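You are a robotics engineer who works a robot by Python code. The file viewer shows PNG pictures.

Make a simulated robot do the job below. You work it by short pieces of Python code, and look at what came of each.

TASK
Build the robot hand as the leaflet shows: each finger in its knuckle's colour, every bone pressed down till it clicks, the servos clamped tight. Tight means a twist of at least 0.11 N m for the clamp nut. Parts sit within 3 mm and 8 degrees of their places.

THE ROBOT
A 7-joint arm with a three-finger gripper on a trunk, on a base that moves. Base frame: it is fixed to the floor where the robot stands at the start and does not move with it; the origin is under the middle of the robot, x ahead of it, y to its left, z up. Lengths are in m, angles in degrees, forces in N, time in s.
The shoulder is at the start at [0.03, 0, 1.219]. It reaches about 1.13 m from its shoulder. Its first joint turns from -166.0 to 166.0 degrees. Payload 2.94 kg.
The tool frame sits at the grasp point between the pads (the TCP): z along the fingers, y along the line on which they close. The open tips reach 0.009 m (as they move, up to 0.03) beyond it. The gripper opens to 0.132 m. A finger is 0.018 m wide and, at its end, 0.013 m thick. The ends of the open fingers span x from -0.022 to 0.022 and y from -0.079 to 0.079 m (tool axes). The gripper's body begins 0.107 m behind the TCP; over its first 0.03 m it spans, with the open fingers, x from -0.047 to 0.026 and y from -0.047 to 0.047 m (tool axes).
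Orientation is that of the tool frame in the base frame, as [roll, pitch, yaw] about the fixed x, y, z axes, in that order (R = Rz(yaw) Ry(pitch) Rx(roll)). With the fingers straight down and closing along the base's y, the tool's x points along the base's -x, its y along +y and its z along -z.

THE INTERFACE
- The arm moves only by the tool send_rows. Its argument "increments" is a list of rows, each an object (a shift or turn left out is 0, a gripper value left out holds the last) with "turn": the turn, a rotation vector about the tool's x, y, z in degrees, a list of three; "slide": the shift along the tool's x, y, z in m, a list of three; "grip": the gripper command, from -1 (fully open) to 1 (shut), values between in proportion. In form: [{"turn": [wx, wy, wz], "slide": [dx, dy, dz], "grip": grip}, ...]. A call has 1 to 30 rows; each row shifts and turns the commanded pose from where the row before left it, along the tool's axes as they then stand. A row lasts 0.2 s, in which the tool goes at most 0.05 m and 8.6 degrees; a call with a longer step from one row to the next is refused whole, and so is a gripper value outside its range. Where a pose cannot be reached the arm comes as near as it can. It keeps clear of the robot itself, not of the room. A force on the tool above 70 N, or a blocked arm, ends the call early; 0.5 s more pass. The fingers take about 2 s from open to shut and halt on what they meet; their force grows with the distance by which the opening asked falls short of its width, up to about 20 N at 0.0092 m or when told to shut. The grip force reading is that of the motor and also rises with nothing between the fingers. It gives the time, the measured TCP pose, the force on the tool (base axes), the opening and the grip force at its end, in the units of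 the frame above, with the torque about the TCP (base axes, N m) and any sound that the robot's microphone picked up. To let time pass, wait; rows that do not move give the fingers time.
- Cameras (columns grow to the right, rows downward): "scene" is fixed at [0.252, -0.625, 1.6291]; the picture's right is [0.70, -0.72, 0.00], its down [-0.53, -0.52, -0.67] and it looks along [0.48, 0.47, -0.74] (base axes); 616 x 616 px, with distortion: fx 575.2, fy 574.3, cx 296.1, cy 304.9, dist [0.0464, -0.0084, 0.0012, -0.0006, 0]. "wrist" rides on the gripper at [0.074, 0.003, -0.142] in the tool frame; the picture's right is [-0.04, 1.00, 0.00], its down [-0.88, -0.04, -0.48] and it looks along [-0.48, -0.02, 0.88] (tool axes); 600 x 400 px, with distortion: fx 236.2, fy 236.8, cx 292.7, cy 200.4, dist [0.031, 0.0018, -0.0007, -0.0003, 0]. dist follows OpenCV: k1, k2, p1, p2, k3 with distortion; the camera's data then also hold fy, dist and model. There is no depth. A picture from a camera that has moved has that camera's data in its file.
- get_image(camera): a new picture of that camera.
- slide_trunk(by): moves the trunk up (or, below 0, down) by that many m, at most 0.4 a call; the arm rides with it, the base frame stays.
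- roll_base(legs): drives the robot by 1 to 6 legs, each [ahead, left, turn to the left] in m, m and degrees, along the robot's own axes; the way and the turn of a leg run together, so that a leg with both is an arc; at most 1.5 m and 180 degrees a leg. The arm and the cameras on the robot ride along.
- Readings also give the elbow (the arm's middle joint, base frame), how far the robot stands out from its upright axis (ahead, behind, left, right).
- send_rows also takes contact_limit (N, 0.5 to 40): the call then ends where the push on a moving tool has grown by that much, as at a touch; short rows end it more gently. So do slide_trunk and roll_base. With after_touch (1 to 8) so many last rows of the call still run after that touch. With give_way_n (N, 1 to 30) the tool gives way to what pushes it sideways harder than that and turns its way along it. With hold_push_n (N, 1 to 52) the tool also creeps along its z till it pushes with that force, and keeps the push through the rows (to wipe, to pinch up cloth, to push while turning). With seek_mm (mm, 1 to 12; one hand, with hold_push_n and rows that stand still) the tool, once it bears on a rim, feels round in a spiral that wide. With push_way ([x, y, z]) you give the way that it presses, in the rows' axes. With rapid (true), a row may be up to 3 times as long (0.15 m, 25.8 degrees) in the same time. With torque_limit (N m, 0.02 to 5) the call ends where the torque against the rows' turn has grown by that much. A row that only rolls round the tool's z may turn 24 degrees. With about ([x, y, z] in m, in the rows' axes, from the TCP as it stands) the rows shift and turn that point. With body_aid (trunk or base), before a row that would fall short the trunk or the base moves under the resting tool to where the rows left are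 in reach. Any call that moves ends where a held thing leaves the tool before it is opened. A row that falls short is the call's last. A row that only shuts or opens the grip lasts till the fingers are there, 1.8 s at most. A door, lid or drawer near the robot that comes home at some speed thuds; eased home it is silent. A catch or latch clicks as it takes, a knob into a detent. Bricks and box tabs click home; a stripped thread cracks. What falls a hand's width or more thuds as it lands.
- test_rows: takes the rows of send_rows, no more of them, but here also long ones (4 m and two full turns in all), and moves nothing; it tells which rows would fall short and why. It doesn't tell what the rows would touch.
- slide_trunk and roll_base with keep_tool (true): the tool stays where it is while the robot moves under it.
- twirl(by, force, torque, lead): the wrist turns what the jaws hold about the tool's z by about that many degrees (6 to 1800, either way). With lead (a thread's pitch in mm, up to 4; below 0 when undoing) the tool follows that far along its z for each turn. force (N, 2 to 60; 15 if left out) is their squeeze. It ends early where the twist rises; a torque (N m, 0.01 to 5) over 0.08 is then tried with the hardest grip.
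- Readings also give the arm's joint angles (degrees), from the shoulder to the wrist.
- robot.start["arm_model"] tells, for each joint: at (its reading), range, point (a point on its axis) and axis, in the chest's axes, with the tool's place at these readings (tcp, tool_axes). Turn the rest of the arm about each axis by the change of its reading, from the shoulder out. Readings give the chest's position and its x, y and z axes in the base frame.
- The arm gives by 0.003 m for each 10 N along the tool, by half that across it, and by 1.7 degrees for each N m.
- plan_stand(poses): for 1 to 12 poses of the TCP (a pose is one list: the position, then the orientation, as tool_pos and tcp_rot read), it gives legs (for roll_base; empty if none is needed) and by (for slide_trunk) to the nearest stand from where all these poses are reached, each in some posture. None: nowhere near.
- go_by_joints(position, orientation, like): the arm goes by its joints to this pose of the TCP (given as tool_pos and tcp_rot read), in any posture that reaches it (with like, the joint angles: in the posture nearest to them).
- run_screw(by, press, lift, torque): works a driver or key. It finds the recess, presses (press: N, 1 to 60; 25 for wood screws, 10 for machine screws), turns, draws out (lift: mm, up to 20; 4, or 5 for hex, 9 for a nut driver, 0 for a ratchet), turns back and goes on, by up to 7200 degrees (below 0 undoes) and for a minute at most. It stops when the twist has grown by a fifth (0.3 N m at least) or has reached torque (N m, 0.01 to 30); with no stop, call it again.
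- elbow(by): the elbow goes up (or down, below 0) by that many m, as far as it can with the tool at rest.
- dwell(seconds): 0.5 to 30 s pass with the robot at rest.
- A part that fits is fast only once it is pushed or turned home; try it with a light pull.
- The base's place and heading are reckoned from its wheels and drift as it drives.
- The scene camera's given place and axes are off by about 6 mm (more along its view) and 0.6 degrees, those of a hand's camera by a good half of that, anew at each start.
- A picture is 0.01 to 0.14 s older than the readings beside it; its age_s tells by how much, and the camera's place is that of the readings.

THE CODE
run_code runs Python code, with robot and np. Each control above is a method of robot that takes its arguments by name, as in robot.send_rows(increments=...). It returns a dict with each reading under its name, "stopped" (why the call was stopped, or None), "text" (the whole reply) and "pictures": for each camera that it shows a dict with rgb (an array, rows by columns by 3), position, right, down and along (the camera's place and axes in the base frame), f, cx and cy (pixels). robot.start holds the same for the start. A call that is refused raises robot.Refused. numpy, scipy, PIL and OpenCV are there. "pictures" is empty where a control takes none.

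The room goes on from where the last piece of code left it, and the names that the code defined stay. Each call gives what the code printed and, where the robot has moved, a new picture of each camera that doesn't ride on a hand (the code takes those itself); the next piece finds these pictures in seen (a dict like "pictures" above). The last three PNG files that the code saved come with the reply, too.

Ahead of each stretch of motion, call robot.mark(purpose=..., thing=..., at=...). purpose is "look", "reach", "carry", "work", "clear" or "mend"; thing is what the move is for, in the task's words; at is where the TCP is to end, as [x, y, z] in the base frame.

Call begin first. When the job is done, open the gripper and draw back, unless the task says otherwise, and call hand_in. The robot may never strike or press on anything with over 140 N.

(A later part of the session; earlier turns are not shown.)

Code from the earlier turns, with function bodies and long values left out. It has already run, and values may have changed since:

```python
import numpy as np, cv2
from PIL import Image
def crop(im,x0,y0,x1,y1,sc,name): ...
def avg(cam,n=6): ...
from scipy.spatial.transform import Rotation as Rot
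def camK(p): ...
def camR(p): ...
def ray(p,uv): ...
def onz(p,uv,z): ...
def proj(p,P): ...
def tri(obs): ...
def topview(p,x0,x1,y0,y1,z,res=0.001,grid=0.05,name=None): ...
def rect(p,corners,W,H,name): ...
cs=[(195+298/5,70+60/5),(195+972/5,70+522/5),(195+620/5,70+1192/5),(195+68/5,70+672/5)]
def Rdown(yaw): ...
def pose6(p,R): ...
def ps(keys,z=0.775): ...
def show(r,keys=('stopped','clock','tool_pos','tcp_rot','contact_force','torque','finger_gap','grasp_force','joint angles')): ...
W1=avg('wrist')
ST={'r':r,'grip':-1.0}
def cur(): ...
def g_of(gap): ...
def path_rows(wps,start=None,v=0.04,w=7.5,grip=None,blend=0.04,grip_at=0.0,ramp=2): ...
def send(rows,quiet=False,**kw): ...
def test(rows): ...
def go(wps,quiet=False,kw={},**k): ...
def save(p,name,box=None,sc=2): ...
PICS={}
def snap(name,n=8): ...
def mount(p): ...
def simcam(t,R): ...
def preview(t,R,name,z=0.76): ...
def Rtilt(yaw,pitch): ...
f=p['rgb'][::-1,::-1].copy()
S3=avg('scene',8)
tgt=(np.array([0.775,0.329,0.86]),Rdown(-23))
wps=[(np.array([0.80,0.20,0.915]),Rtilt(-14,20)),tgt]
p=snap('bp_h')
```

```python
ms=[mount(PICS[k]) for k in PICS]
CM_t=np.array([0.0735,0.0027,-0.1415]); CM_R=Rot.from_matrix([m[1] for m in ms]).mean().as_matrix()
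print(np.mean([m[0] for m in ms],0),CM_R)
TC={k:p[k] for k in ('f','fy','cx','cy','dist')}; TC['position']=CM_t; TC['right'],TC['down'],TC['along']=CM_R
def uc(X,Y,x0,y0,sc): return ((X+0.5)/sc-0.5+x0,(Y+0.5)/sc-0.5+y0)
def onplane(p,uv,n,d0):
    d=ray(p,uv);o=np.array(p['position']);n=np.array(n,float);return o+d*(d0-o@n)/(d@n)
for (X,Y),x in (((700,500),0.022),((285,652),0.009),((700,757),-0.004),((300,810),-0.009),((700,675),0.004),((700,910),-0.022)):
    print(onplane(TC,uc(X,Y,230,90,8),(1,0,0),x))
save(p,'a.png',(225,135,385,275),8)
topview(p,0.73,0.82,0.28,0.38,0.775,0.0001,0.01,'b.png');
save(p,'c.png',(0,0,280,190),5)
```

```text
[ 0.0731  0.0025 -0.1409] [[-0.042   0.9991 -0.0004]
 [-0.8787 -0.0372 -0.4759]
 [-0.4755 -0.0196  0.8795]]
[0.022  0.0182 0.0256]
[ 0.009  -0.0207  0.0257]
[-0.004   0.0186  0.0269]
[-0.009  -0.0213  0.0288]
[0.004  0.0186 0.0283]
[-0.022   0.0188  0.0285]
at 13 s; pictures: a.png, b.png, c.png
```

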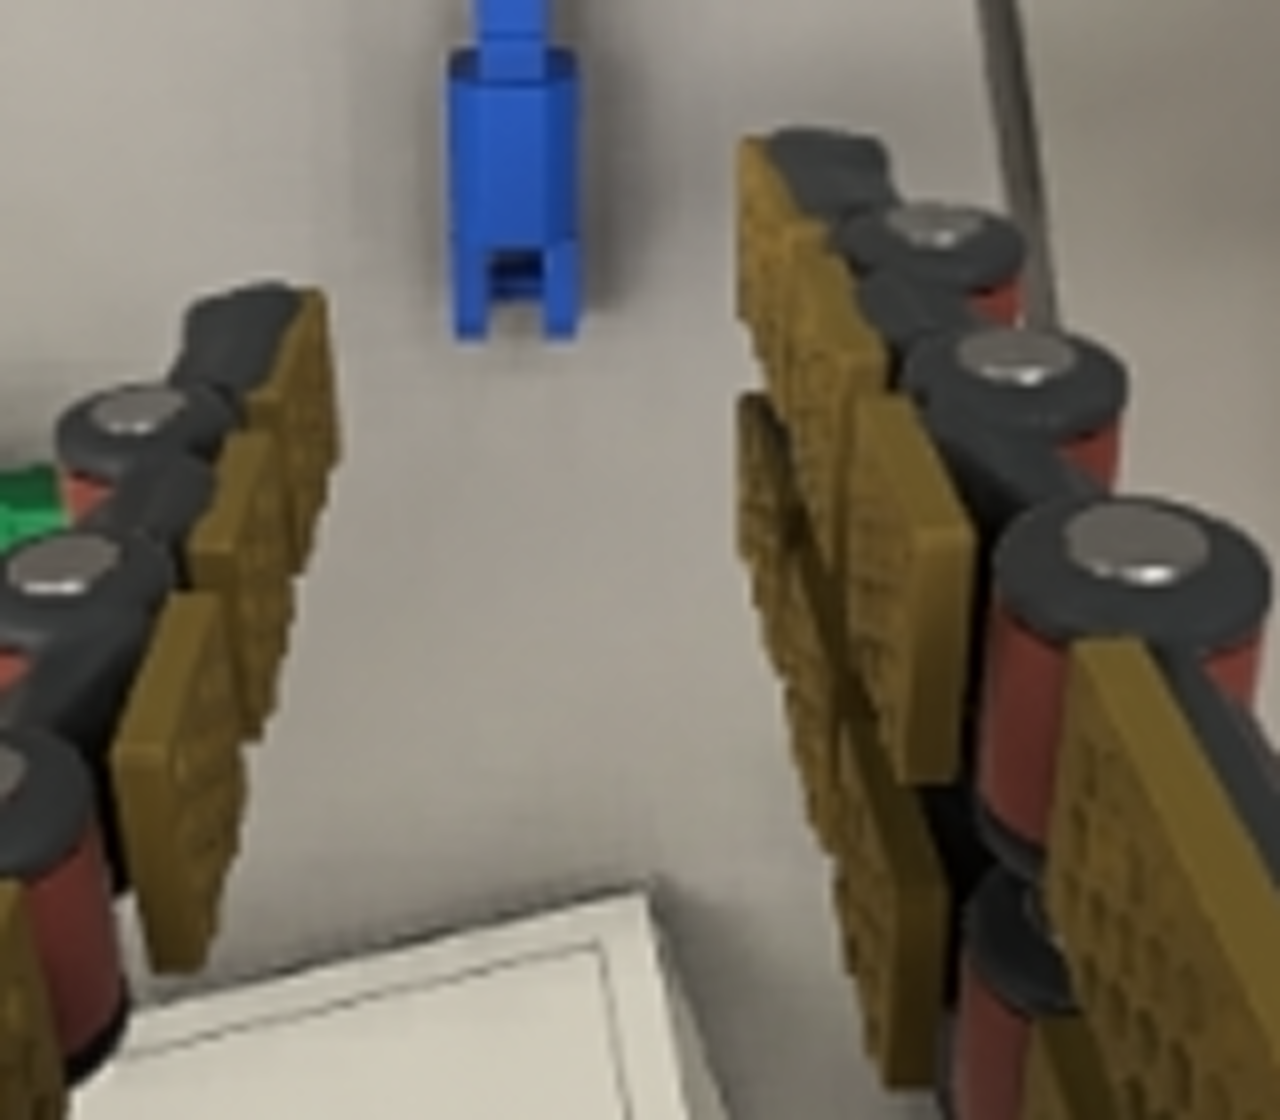

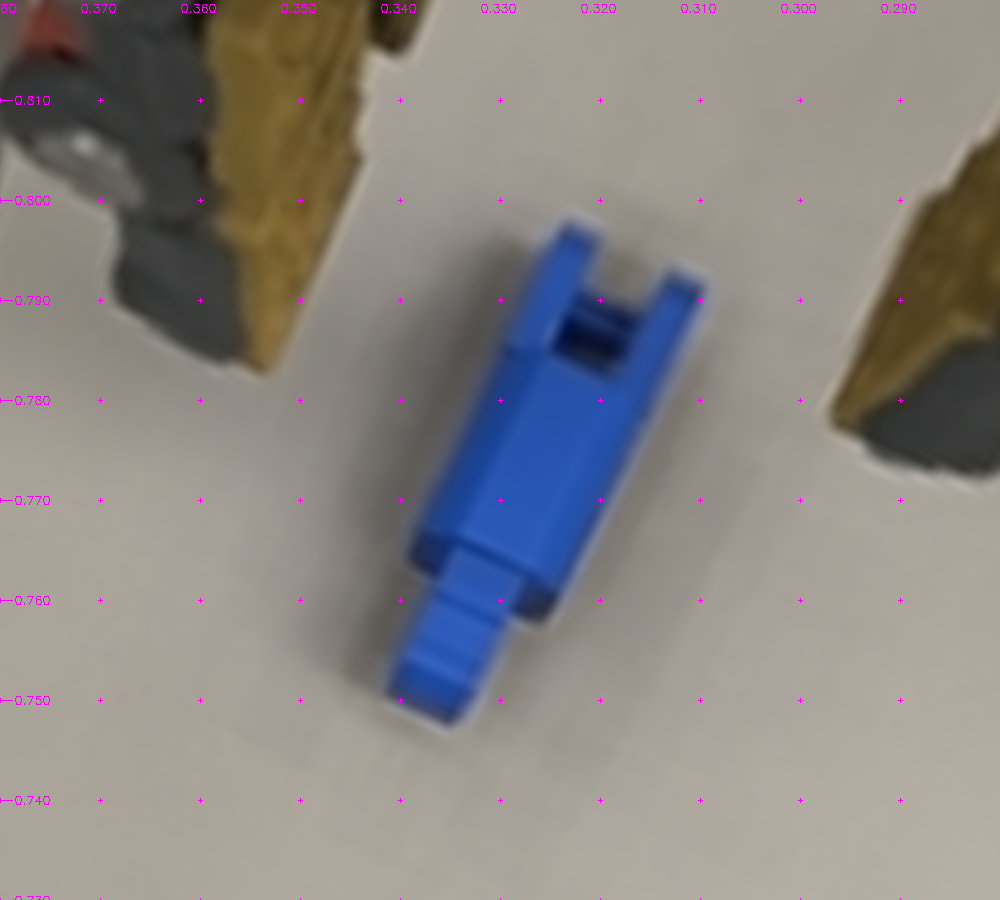

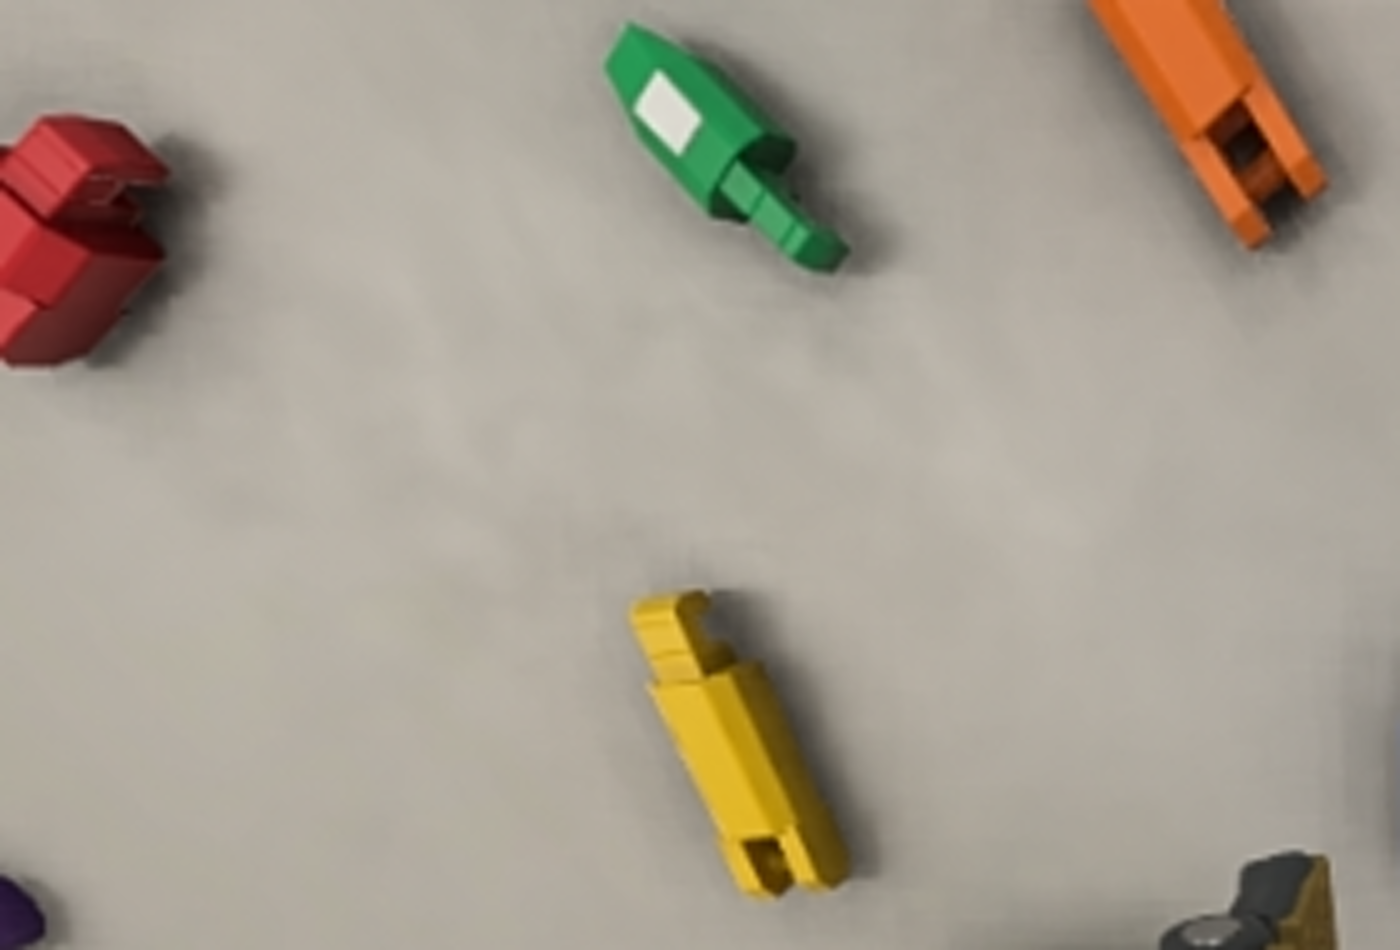

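```python
W1['tcp']=None; PICS['W1']=W1; PICS['S3']=S3
def refine(p,uv,win=3):
    g=cv2.cvtColor(p['rgb'],cv2.COLOR_RGB2GRAY).astype(np.float32)
    c=np.array(uv,np.float32).reshape(-1,1,2)
    return cv2.cornerSubPix(g,c,(win,win),(-1,-1),(3,50,0.001)).reshape(-1,2)[0].astype(float)
def whitec(p,uv,r=5):
    u,v=int(round(uv[0])),int(round(uv[1])); a=p['rgb'][v-r:v+r+1,u-r:u+r+1].astype(float).min(2)
    bg=np.percentile(a,60); t=(a.max()+max(bg,0.55*a.max()))/2
    from scipy import ndimage as ni
    lab,n=ni.label(a>t); l=lab[np.unravel_index(np.argmax(a*np.exp(-((np.mgrid[-r:r+1,-r:r+1])**2).sum(0)/200)),a.shape)]
    m=ni.binary_fill_holes(lab==l); yy,xx=np.nonzero(m); return np.array([u-r+xx.mean(),v-r+yy.mean()])
def sheet(items,name,r=12,sc=8,cols=6):
    tiles=[]
    for lab,p,uv in items:
        M=np.array([[sc,0,sc*(r-uv[0])],[0,sc,sc*(r-uv[1])]],float)
        t=cv2.warpAffine(p['rgb'],M,(2*r*sc,2*r*sc),flags=cv2.INTER_CUBIC)
        cv2.drawMarker(t,(r*sc,r*sc),(255,0,255),cv2.MARKER_CROSS,11,1); cv2.putText(t,lab,(2,12),0,0.45,(0,255,255),1); tiles.append(t)
    while len(tiles)%cols: tiles.append(np.zeros_like(tiles[0]))
    Image.fromarray(np.vstack([np.hstack(tiles[i:i+cols]) for i in range(0,len(tiles),cols)])).save(name)
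h=lambda x,y:(x/2-0.25,y/2-0.25)
OB=[]
def addc(n,k,uv,win=3): OB.append((n,k,refine(PICS[k],uv,win)))
def addw(n,k,uv,r=5): OB.append((n,k,whitec(PICS[k],uv,r)))
addc('A','W1',h(581,175));addc('A','W2',h(582,185));addc('A','palm0',h(201,41));addc('A','S3',(334,595))
addc('B','W1',h(551,446));addc('B','W2',h(543,523));addc('B','palm0',h(366,513));addc('B','S3',(457,492))
addc('C','palm0',h(957,490));addc('C','S3',(310,337));addc('D','W1',h(1062,237));addc('D','S3',(197,402))
addw('h1','palm0',h(1123,394),8);addw('h1','W2',h(1143,521),6);addw('h1','S3',(262,332))
addw('h2','W1',h(1152,257),7);addw('h2','S3',(181.5,373))
addw('h3','W1',h(605,496));addw('h3','W2',h(612,587));addw('h3','palm0',h(467,577));addw('h3','S3',(450,442.5))
addw('nb','W1',h(723,506));addw('nb','W2',h(760,591));addw('nb','palm0',h(659,558));addw('nb','S3',(395,390))
addw('nr','palm0',h(898,581));addw('nr','S3',(347,322))
addw('ng','bp_h',h(266,43),12);addw('ng','S3',(116,264.5));addw('no','bp_h',h(312,496));addw('no','S3',(227.5,253))
addw('ny','bp_h',h(168,484));addw('ny','S3',(232.5,280));addw('ny','W1',h(1148,477))
addc('L1','bp_h',h(611,492));addc('L1','leaf0',(599-263/2.5,399-990/2.5));addc('L1','S3',cs[3])
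addc('L2','bp_h',h(77,625));addc('L2','leaf0',(599-1480/2.5,399-947/2.5));addc('L2','palm0',h(992,546));addc('L2','W2',h(1012,617));addc('L2','S3',cs[2])
addc('P1','leaf0',(599-1305/2.5,399-915/2.5));addc('P1','bp_h',h(137,622));addc('P1','palm0',h(1093,561));addc('P1','W2',h(1082,636));addc('P1','S3',(195+543/5,70+1090/5))
addc('P2','leaf0',(599-1000/2.5,399-917/2.5));addc('P2','bp_h',h(267,592));addc('P2','S3',(195+393/5,70+948/5))
addc('P3','leaf0',(599-984/2.5,399-715/2.5));addc('P3','bp_h',h(247,707));addc('P3','S3',(195+455/5,70+815/5))
addc('P4','leaf0',(599-1272/2.5,399-709/2.5));addc('P4','bp_h',h(99,738));addc('P4','palm0',h(1168,680));addc('P4','W2',h(1124,735));addc('P4','S3',(195+612/5,70+955/5))
addc('Q1','leaf0',(599-405/2.5,399-875/2.5));addc('Q1','bp_h',h(553,556));addc('Q1','S3',(195+142/5,70+655/5))
addc('Q2','leaf0',(599-466/2.5,399-714/2.5));addc('Q2','bp_h',h(535,656));addc('Q2','S3',(195+205/5,70+575/5))
sheet([(n+' '+k,PICS[k],uv) for n,k,uv in OB],'a.png',r=10,sc=7,cols=10)
```

```text
at 13 s; pictures: a.png
```

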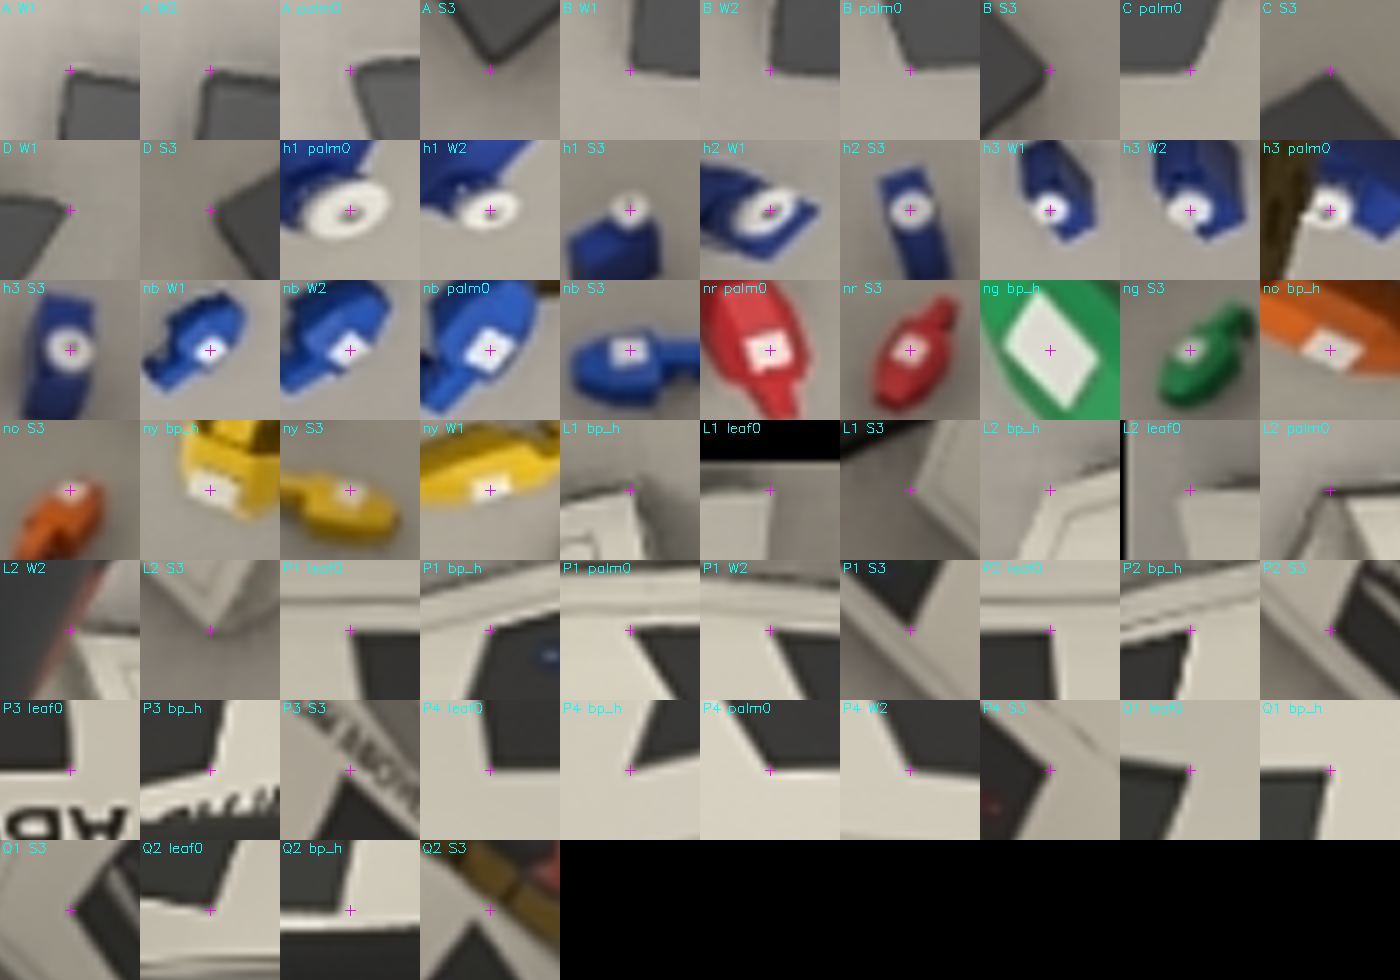

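```python
from scipy.optimize import least_squares
OB=[o for o in OB if (o[0],o[1]) not in (('Q2','bp_h'),('Q2','S3'),('Q2','leaf0'),('L2','bp_h'),('L2','leaf0'),('h3','palm0'),('L1','S3'),('L1','bp_h'),('L1','leaf0'))]
def pert(p,d):
    """d: shift (camera axes) and rotvec (camera axes)"""
    q={k:v for k,v in p.items()}; M=camR(p)
    q['position']=np.array(p['position'])+np.array(d[:3])@M
    M2=(M.T@Rot.from_rotvec(d[3:6]).as_matrix()).T
    q['right'],q['down'],q['along']=M2; return q
FING=[(uc(X,Y,230,90,8),(x,y)) for (X,Y),x,y in (((698,496),0.022,0.0198),((285,648),0.009,-0.0198),((698,753),-0.004,0.0198),((301,812),-0.009,-0.0198),((698,677),0.004,0.0198),((698,912),-0.022,0.0198))]
def BA(OB,extra=None,verbose=True):
    names=sorted({o[0] for o in OB}); pk=sorted({o[1] for o in OB if not o[1].startswith('S')})
    X0=[tri([(PICS[k],uv) for m,k,uv in OB if m==n])[0] for n in names]
    x0=np.r_[np.zeros(12),0.029,np.zeros(6*len(pk)),np.ravel(X0)]
    def unpack(x):
        cams={k:pert(PICS[k],x[6:12]+x[13+6*i:19+6*i]) for i,k in enumerate(pk)}
        cams['S3']=pert(PICS['S3'],x[:6])
        return cams,dict(zip(names,x[13+6*len(pk):].reshape(-1,3)))
    def res(x):
        cams,X=unpack(x); r=[]
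        for k in cams:
            oo=[o for o in OB if o[1]==k]
            r.append(((proj(cams[k],np.array([X[o[0]] for o in oo]))-np.array([o[2] for o in oo]))/0.4).ravel())
        r.append(x[:3]/0.012);r.append(x[3:6]/np.radians(1));r.append(x[6:9]/0.003);r.append(x[9:12]/np.radians(0.4));r.append([(x[12]-0.029)/0.001])
        r.append((x[13:13+6*len(pk)].reshape(-1,6)/np.array([0.0006]*3+[np.radians(0.08)]*3)).ravel())
        tc=pert(TC,x[6:12]); r.append(((proj(tc,np.array([[a,b,x[12]] for uv,(a,b) in FING]))-np.array([uv for uv,_ in FING]))/0.6).ravel())
        if extra: r.append(extra(X))
        return np.concatenate(r)
    s=least_squares(res,x0,loss='soft_l1',x_scale=1e-3)
    cams,X=unpack(s.x); J=s.jac; sd=np.sqrt(np.diag(np.linalg.inv(J.T@J)))
    if verbose:
        print('cost',s.cost,len(s.fun)); print('scene',s.x[:3]*1000,np.degrees(s.x[3:6])); print('wrist',s.x[6:9]*1000,np.degrees(s.x[9:12]),'sd',sd[6:9]*1000,np.degrees(sd[9:12]),'tip',s.x[12])
        for i,k in enumerate(pk): print(k,s.x[13+6*i:16+6*i]*1000,np.degrees(s.x[16+6*i:19+6*i]))
        for n in names: print(n,X[n],[ (k,np.round(np.linalg.norm(proj(cams[k],X[n])-uv),1)) for m,k,uv in OB if m==n])
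    return s.x,cams,X
xb,cams,XP=BA(OB)
```

```text
cost 14.428493375654787 165
scene [ 2.1543 -0.8865  9.2519] [-0.4204  0.0797  0.0689]
wrist [ 0.1992 -1.1458 -1.125 ] [-0.2141  0.3015  0.2711] sd [0.3704 0.78   1.109 ] [0.2009 0.0916 0.0889] tip 0.028843055112717453
W1 [-0.1932  0.1196  0.0701] [-0.0136 -0.0045  0.0097]
W2 [-0.0841 -0.5549 -0.0882] [ 0.0754  0.0178 -0.0792]
bp_h [ 0.0609 -0.0583  0.0271] [ 0.0028 -0.0002 -0.0057]
leaf0 [-0.1675 -0.1024 -0.026 ] [ 0.0074 -0.0076  0.0041]
palm0 [ 0.5246  0.4829 -0.107 ] [-0.0816  0.0065  0.0843]
A [ 0.4606 -0.4967  0.7576] [('W1', np.float64(0.3)), ('W2', np.float64(0.2)), ('palm0', np.float64(0.3)), ('S3', np.float64(0.4))]
B [ 0.7052 -0.5397  0.7592] [('W1', np.float64(0.1)), ('W2', np.float64(0.3)), ('palm0', np.float64(0.2)), ('S3', np.float64(0.4))]
C [ 0.7729 -0.1619  0.758 ] [('palm0', np.float64(0.1)), ('S3', np.float64(0.1))]
D [ 0.5281 -0.1187  0.7585] [('W1', np.float64(0.2)), ('S3', np.float64(0.2))]
L2 [ 0.8395 -0.1235  0.751 ] [('palm0', np.float64(1.5)), ('W2', np.float64(0.7)), ('S3', np.float64(0.5))]
P1 [ 0.8517 -0.0703  0.7635] [('leaf0', np.float64(0.0)), ('bp_h', np.float64(0.0)), ('palm0', np.float64(0.0)), ('W2', np.float64(0.0)), ('S3', np.float64(0.1))]
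P2 [0.8679 0.0341 0.7635] [('leaf0', np.float64(0.1)), ('bp_h', np.float64(0.1)), ('S3', np.float64(0.1))]
P3 [0.9024 0.028  0.8223] [('leaf0', np.float64(0.1)), ('bp_h', np.float64(0.2)), ('S3', np.float64(0.3))]
P4 [ 0.8854 -0.0753  0.823 ] [('leaf0', np.float64(0.2)), ('bp_h', np.float64(0.1)), ('palm0', np.float64(0.2)), ('W2', np.float64(0.2)), ('S3', np.float64(0.4))]
Q1 [0.9116 0.2429 0.7821] [('leaf0', np.float64(0.0)), ('bp_h', np.float64(0.1)), ('S3', np.float64(0.2))]
h1 [ 0.7052 -0.1018  0.777 ] [('palm0', np.float64(0.2)), ('W2', np.float64(0.2)), ('S3', np.float64(0.3))]
h2 [ 0.5407 -0.0671  0.7772] [('W1', np.float64(0.2)), ('S3', np.float64(0.2))]
h3 [ 0.7579 -0.4864  0.7773] [('W1', np.float64(0.2)), ('W2', np.float64(0.0)), ('S3', np.float64(0.1))]
nb [ 0.784  -0.3578  0.7649] [('W1', np.float64(0.1)), ('W2', np.float64(0.2)), ('palm0', np.float64(0.2)), ('S3', np.float64(0.1))]
ng [0.6265 0.2625 0.7643] [('bp_h', np.float64(0.0)), ('S3', np.float64(0.0))]
no [0.8132 0.1208 0.7646] [('bp_h', np.float64(0.0)), ('S3', np.float64(0.0))]
nr [ 0.8434 -0.1956  0.765 ] [('palm0', np.float64(0.1)), ('S3', np.float64(0.1))]
ny [0.7668 0.0518 0.7651] [('bp_h', np.float64(0.0)), ('S3', np.float64(0.1)), ('W1', np.float64(0.1))]
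at 13 s; pictures: none, as the robot has not moved
```

```python
WD=xb[6:12].copy(); SD=xb[:6].copy()
def cal(p): return pert(p,WD)
TCc=cal(TC); SC=cams['S3']
def frameview(p,c,yaw,z,name=None,a=(-0.035,0.035),b=(-0.025,0.025),res=0.00007,tick=0.005,marks=()):
    """view of plane z; picture up = direction yaw, picture left = left of it; labels in mm"""
    e=np.array([np.cos(np.radians(yaw)),np.sin(np.radians(yaw))]); l=np.array([-e[1],e[0]])
    A,B=np.meshgrid(np.arange(a[1],a[0],-res),np.arange(b[1],b[0],-res),indexing='ij')
    P=np.stack([c[0]+A*e[0]+B*l[0],c[1]+A*e[1]+B*l[1],np.full_like(A,z)],-1)
    uv=proj(p,P).astype(np.float32); o=cv2.remap(p['rgb'],uv[...,0],uv[...,1],cv2.INTER_CUBIC)
    o=(255*(o/255.)**0.75).astype(np.uint8)
    for ga in np.arange(np.ceil(a[0]/tick-1e-6),a[1]/tick)*tick:
        r=int(round((a[1]-ga)/res)); cv2.putText(o,'%d'%round(ga*1000),(2,r+4),0,0.4,(255,255,0),1)
        for gb in np.arange(np.ceil(b[0]/tick-1e-6),b[1]/tick)*tick:
            cc=int(round((b[1]-gb)/res)); cv2.drawMarker(o,(cc,r),(255,0,255) if abs(gb)>1e-6 and abs(ga)>1e-6 else (0,255,255),cv2.MARKER_CROSS,7,1)
    for gb in np.arange(np.ceil(b[0]/tick-1e-6),b[1]/tick)*tick:
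        cc=int(round((b[1]-gb)/res)); cv2.putText(o,'%d'%round(gb*1000),(cc-8,12),0,0.4,(255,255,0),1)
    if name: Image.fromarray(o).save(name)
    return o
q=cams['bp_h']
frameview(q,(0.776,0.325),-25,0.765,'a.png')
q=cams['palm0']
topview(q,0.525,0.69,-0.41,-0.30,0.772,0.00015,0.01,'b.png');
topview(SC,0.525,0.69,-0.41,-0.30,0.772,0.00015,0.01,'c.png');
```

```text
at 13 s; pictures: a.png, b.png, c.png
```

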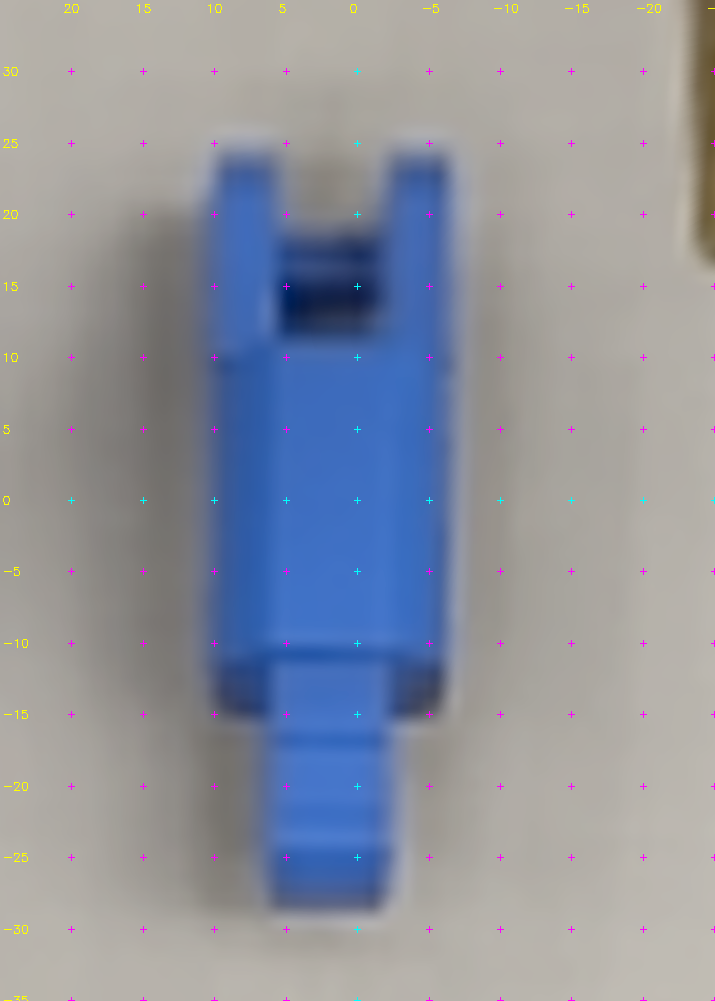

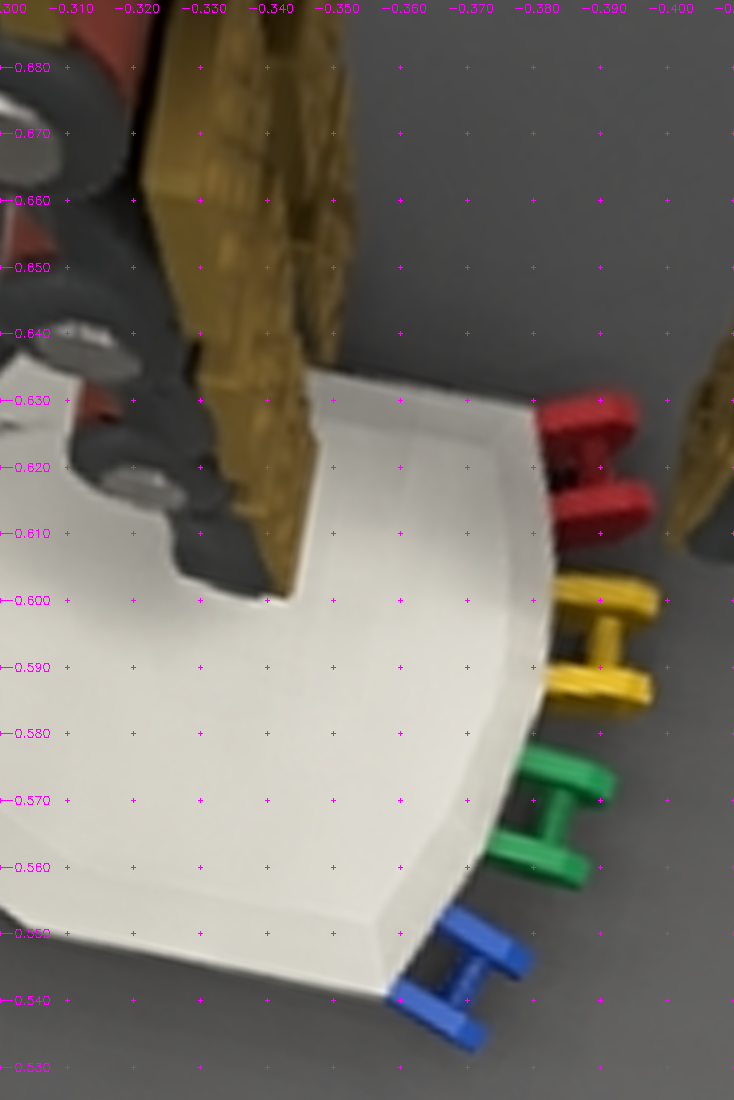

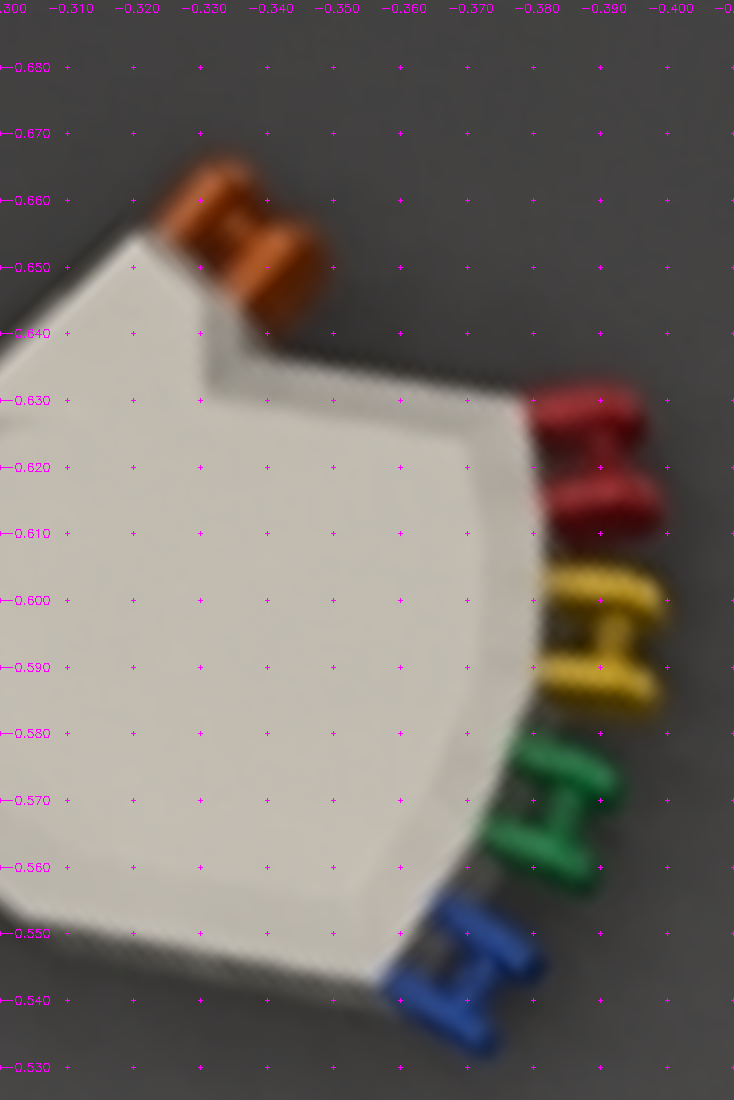

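```python
ZT=0.749; ZM=0.758
def prism(prof,y0,y1): return np.array([[x,y,z] for x,z in prof for y in (y0,y1)],float)
def octx(x,w,h0,h1,c): return [[x,s*a,z] for s in (-1,1) for a,z in ((w-c,h0),(w,h0+c),(w,h1-c),(w-c,h1))]
def fork(L,w,g,x0=None):
    x0=L-9.5 if x0 is None else x0
    pr=[(x0,0),(x0,16),(L+3,16),(L+7,12),(L+7,4),(L+3,0)]
    pin=[(L+2*np.cos(a),8+2*np.sin(a)) for a in np.arange(8)*np.pi/4]
    return [prism(pr,g,w),prism(pr,-w,-g),prism(pin,-g-1,g+1)]
def tongue(t): return [prism([(9,15),(-4.5,15),(-6.7,11.5),(-6.7,3),(-4.5,2),(-2.4,8),(9,8)],-t,t),prism([(9,15),(2.4,15),(2.4,6),(5,2),(9,2)],-t,t)]
def bone(L,w=8,t=4.1,g=3.65):
    return [np.array(octx(8.5,w,0,16,4)+octx(L-8.5,w,0,16,4),float)]+tongue(t)+fork(L,w,g)
def place(pieces,x,y,z,yaw,pitch=0,roll=0):
    R=Rot.from_euler('ZYX',[yaw,pitch,roll],degrees=True); c=np.array([0,0,8.])
    return [(R.apply(v-c)+c)/1000+np.array([x,y,z]) for v in pieces]
def sdf(p,pieces,U):
    out=np.full(len(U),1e3)
    for v in pieces:
        uv=proj(p,v); idx=cv2.convexHull(uv.astype(np.float32),returnPoints=False).ravel(); hh=uv[idx]
        e=np.roll(hh,-1,0)-hh; ln=np.linalg.norm(e,axis=1); k=ln>1e-4; e=e[k]/ln[k,None]; hh=hh[k]
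        n=np.c_[e[:,1],-e[:,0]]
        if np.mean(((hh.mean(0)-hh)*n).sum(1))>0: n=-n
        out=np.minimum(out,(U@n.T-(hh*n).sum(1)).max(1))
    return out
COL={'blue':(35,80,185),'green':(35,150,80),'yellow':(215,170,25),'red':(185,35,45),'orange':(215,100,35),'navy':(25,35,115),'purple':(95,40,140)}
def cmask(p,col):
    a=p['rgb'].astype(float); c=np.array(COL[col],float); cd=c-c.mean(); cd/=np.linalg.norm(cd)
    ch=a-a.mean(2,keepdims=True); al=ch@cd; off=np.sqrt(np.maximum((ch**2).sum(2)-al**2,0))
    ref=(c@cd)/(c.mean()+25)
    return np.clip(((al-1.0*off)/(a.mean(2)+25)/ref-0.08)/0.62,0,1)
def overlay(p,pieces,name=None,sc=8,pad=14,extra=()):
    uv=np.vstack([proj(p,v) for v in pieces]); x0,y0=np.maximum(np.floor(uv.min(0))-pad,0).astype(int); x1,y1=(np.ceil(uv.max(0))+pad).astype(int)
    im=cv2.resize(p['rgb'][y0:y1,x0:x1],None,fx=sc,fy=sc,interpolation=cv2.INTER_CUBIC); im=(255*(im/255.)**0.75).astype(np.uint8); raw=im.copy()
    for ps,colr in ((pieces,(255,255,255)),(extra,(255,0,255))):
        for v in ps:
            w=(proj(p,v)-[x0,y0]+0.5)*sc-0.5; hh=cv2.convexHull(w.astype(np.float32))
            cv2.polylines(im,[(hh*16).astype(np.int32)],True,colr,1,cv2.LINE_AA,4)
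    o=np.hstack([raw,im])
    if name: Image.fromarray(o).save(name)
    return o
def fit(p,col,fn,x0,sig,occl=None,band=4,its=3,mask=None):
    """fn(x)->pieces in world; x0 start; sig prior sd"""
    M=cmask(p,col) if mask is None else mask; x0=np.array(x0,float); sig=np.array(sig,float); z=np.zeros(len(x0)+1)
    for it,sg in enumerate([1.5,0.7,0.42][-its:]):
        ps=fn(x0+z[:-1]*sig); uv=np.vstack([proj(p,v) for v in ps])
        a,b=np.maximum(np.floor(uv.min(0))-10,0).astype(int),np.minimum(np.ceil(uv.max(0))+10,[M.shape[1]-1,M.shape[0]-1]).astype(int)
        u,v=np.meshgrid(np.arange(a[0],b[0]),np.arange(a[1],b[1])); U=np.c_[u.ravel(),v.ravel()]
        k=np.abs(sdf(p,ps,U))<(band+4 if sg>1 else band)
        if occl is not None: k&=sdf(p,occl,U)>1.5
        U=U[k]; m=(cv2.GaussianBlur(M,(0,0),2*sg) if sg>1 else M)[U[:,1],U[:,0]]
        f=lambda z: np.r_[(1/(1+np.exp(np.clip((sdf(p,fn(x0+z[:-1]*sig),U)-z[-1]*0.15)/sg,-30,30)))-m)/0.15,z]
        s=least_squares(f,z,loss='soft_l1',diff_step=None,x_scale=1.0,max_nfev=40); z=s.x
    return x0+z[:-1]*sig,float(np.sqrt(np.mean(s.fun[:len(U)]**2))*0.15),z[-1]*0.15
def e2(yaw): return np.array([np.cos(np.radians(yaw)),np.sin(np.radians(yaw))])
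q=cams['bp_h']
fb=lambda x: place(bone(*x[3:]),x[0],x[1],ZT,x[2])
hk=np.array([0.776,0.325])+e2(-25)*-0.0193+e2(65)*0.0018
x,rms,dil=fit(q,'blue',fb,[hk[0],hk[1],-25,39,8,4.1,3.65],[0.003,0.003,5,2,0.5,0.5,0.5]); print(hk,x,rms,dil)
overlay(q,fb(x),'a.png',12); xbp=x
x,rms,dil=fit(q,'yellow',fb,[0.686,0.196,-18,48,8,4.1,3.65],[0.005,0.005,8,3,0.5,0.5,0.5]); print(x,rms,dil)
overlay(q,fb(x),'b.png',10); xyp=x
```

```text
[0.7593 0.3348] [  0.7602   0.3346 -25.2642  34.4369   8.3182   4.3831  -0.4068] 0.143691877139926 0.1095361290616908
[  0.6868   0.2017 -16.422   48.1505   9.2989   4.1599   3.3016] 0.11842885827025448 -0.09785606818655582
at 13 s; pictures: a.png, b.png
```

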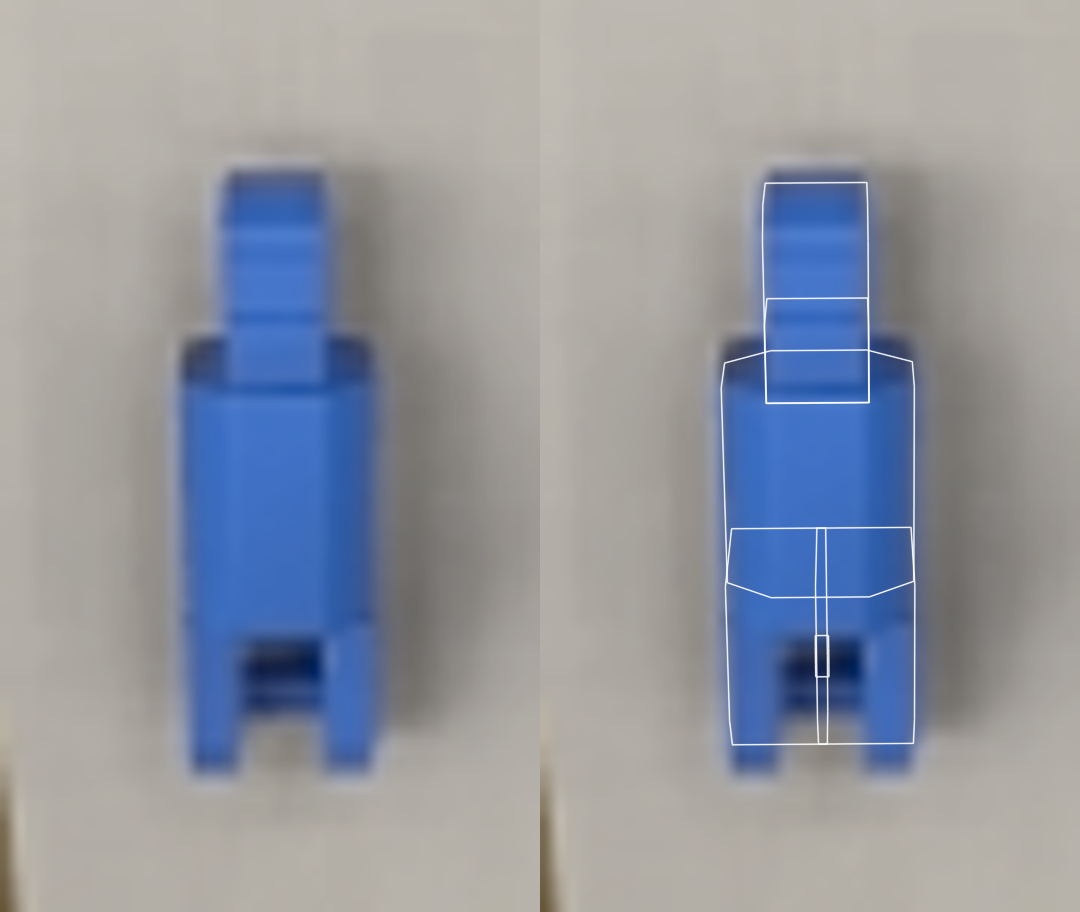

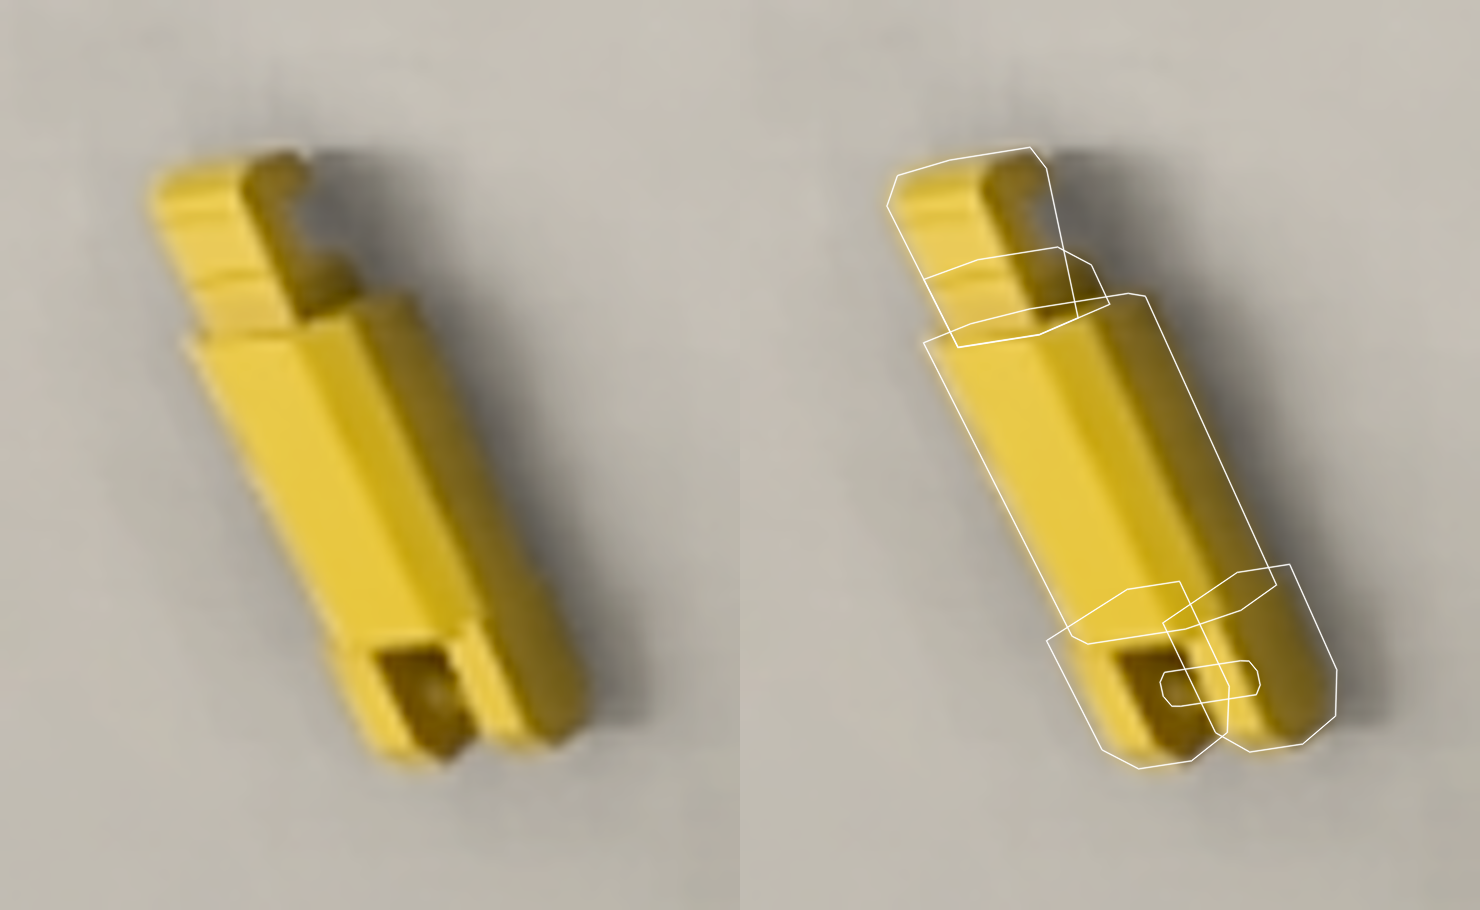

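```python
def tcp_of(p):
    Rm=Rot.from_matrix(camR(p).T@CM_R); return np.array(p['position'])-Rm.apply(CM_t),Rm
print(tcp_of(PICS['bp_h'])[0],cur()[0])
CM_t=np.array([0.0735,0.0027,-0.1415])
yaw=-25.4; g=hk+e2(yaw)*0.0305
tgt=(np.array([g[0],g[1],0.7825]),Rdown(yaw))
go([(tgt[0]+[0,0,0.03],tgt[1]),tgt],v=0.025,blend=0.02)
p=snap('bp_g'); print(tcp_of(p)[0]-tgt[0],mount(p)[0])
q=cal(p)
save(p,'a.png',(230,100,370,220),8)
frameview(q,hk,yaw,0.765,'b.png',a=(-0.012,0.055));
```

```text
[0.7763 0.3299 0.8614] [0.7746 0.3301 0.862 ]
{'stopped': None, 'clock': 14.8, 'tool_pos': [0.789, 0.3215, 0.7821], 'tcp_rot': [179.8, -0.2, 154.6], 'contact_force': [0.0, 1.0, 0.0], 'torque': [-0.01, -0.03, 0.02], 'finger_gap': 0.0396, 'grasp_force': 0.1, 'joint angles': [-35.3, 33.4, 43.8, 55.8, 0.4, 46.6, 60.4]}
  | joints allow a turn about the tool's z of: [110.0, -230.0]
  err mm [ 2.18 -0.21 -0.4 ] deg [ 0.27  0.09 -0.  ] rows 6
[ 0.0004 -0.0012 -0.0002] [ 0.0743  0.0011 -0.1419]
at 15 s; pictures: scene, a.png, b.png
```

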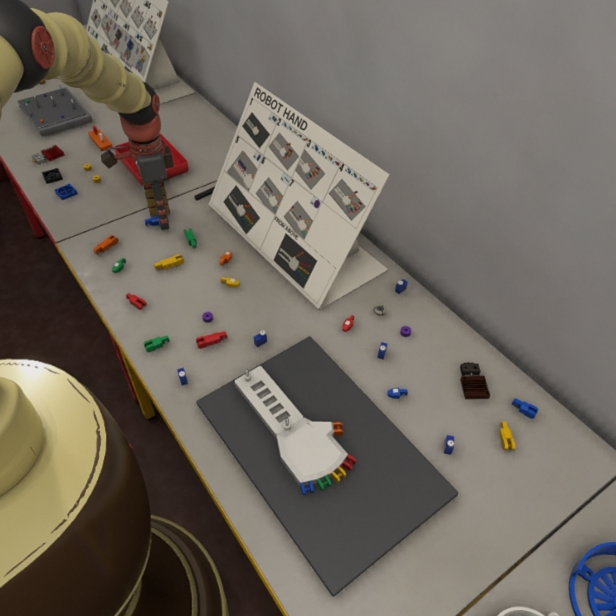

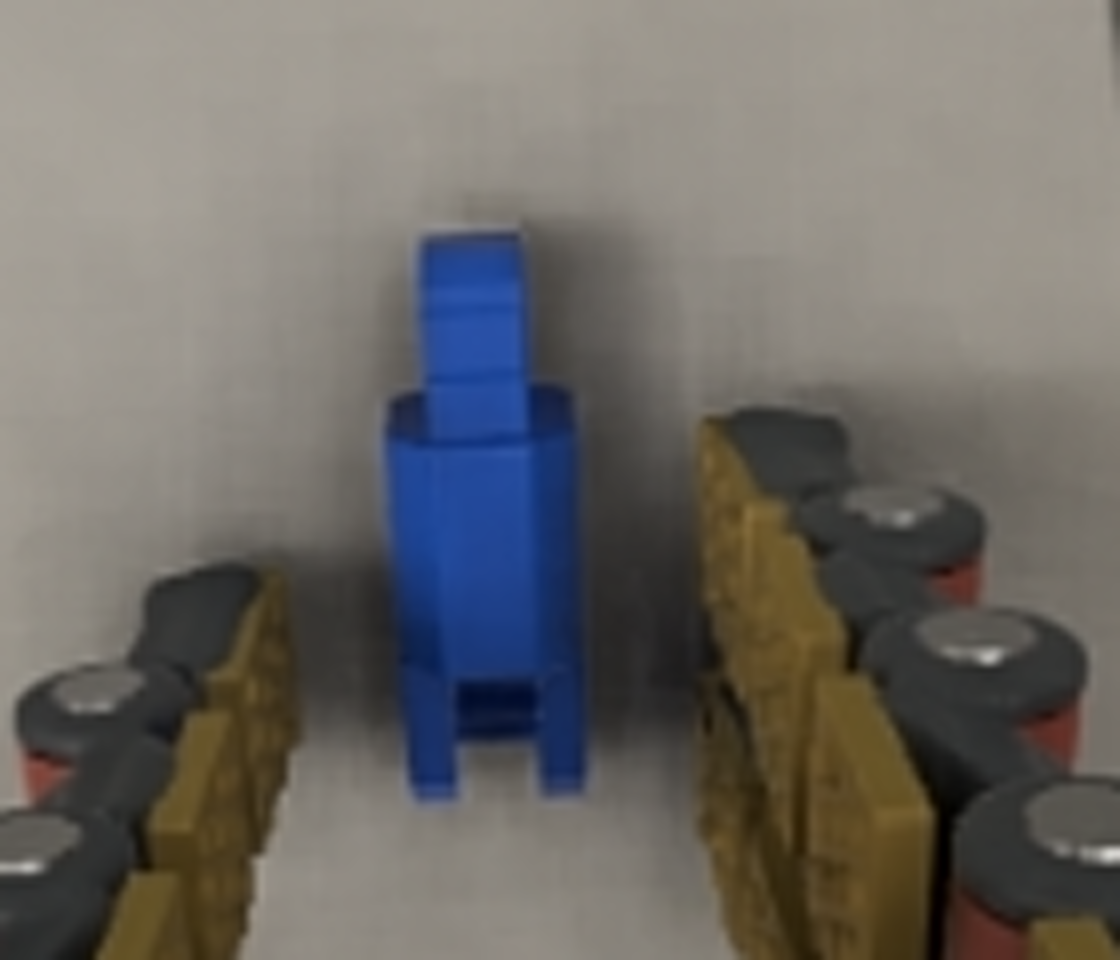

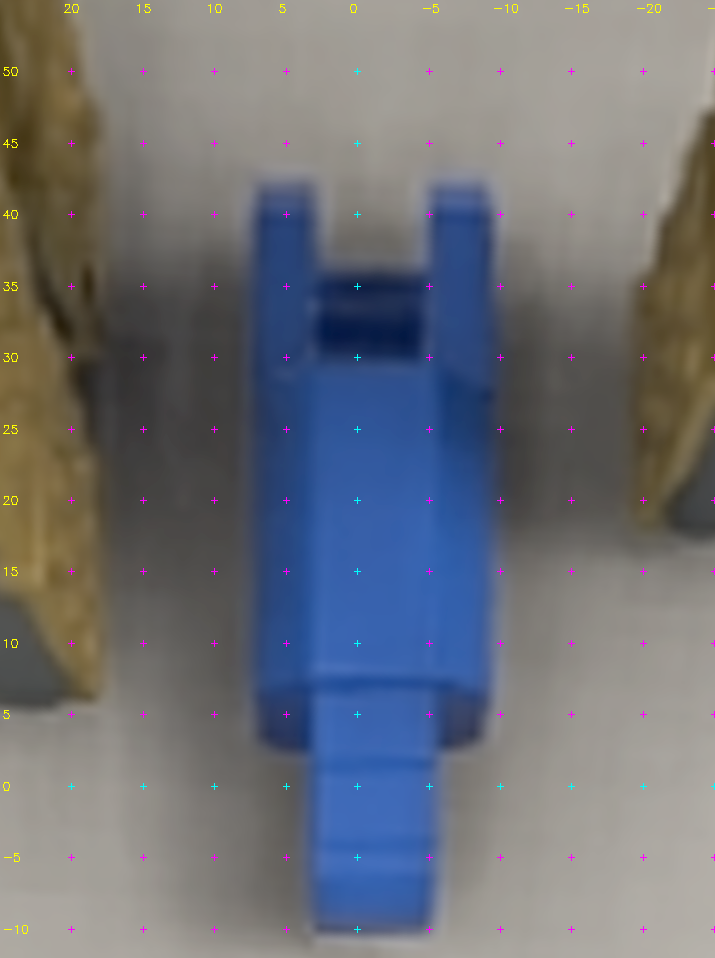

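```python
ST['pose']=None
def cur():
    if ST.get('pose') is not None and ST['pose'][0] is ST['r']: return ST['pose'][1].copy(),ST['pose'][2]
    r=ST['r']; return np.array(r['tool_pos'],float),Rot.from_euler('xyz',r['tcp_rot'],degrees=True)
def look(name,n=8):
    """calibrated picture; pose = mean of the reading and the picture's own; later moves start from that pose"""
    p=avg('wrist',n); r=ST['r']
    t1,R1=np.array(r['tool_pos'],float),Rot.from_euler('xyz',r['tcp_rot'],degrees=True); t2,R2=tcp_of(p)
    t=(t1+t2)/2; R=Rot.concatenate([R1,R2]).mean()
    p['tcp']=(t1,R1); p['gap']=r['finger_gap']; PICS[name]=p
    q=dict(p); q.update(simcam(t,R)); q=cal(q); q['tcp']=(t,R); ST['pose']=(r,t,R); Q[name]=q
    return q
Q={}
def grip(gap,quiet=False):
    g=1.0 if gap is None else g_of(gap)
    return send([{'grip':g}],quiet)
grip(0.004)
q=look('bp_c'); save(q,'a.png',(230,100,370,220),8)
t,R=q['tcp']
frameview(q,t,yaw,0.765,'b.png',a=(-0.045,0.022));
```

```text
{'stopped': None, 'clock': 15.8, 'tool_pos': [0.787, 0.3211, 0.7807], 'tcp_rot': [179.9, -0.3, 154.6], 'contact_force': [-0.3, 0.2, 0.2], 'torque': [0.01, -0.05, 0.0], 'finger_gap': 0.0174, 'grasp_force': 19.8, 'joint angles': [-35.3, 33.6, 43.8, 55.6, 0.4, 46.6, 60.4]}
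  | mean force: [0.15, -0.05, 0.11] | joints allow a turn about the tool's z of: [110.0, -230.0]
at 16 s; pictures: scene, a.png, b.png
```

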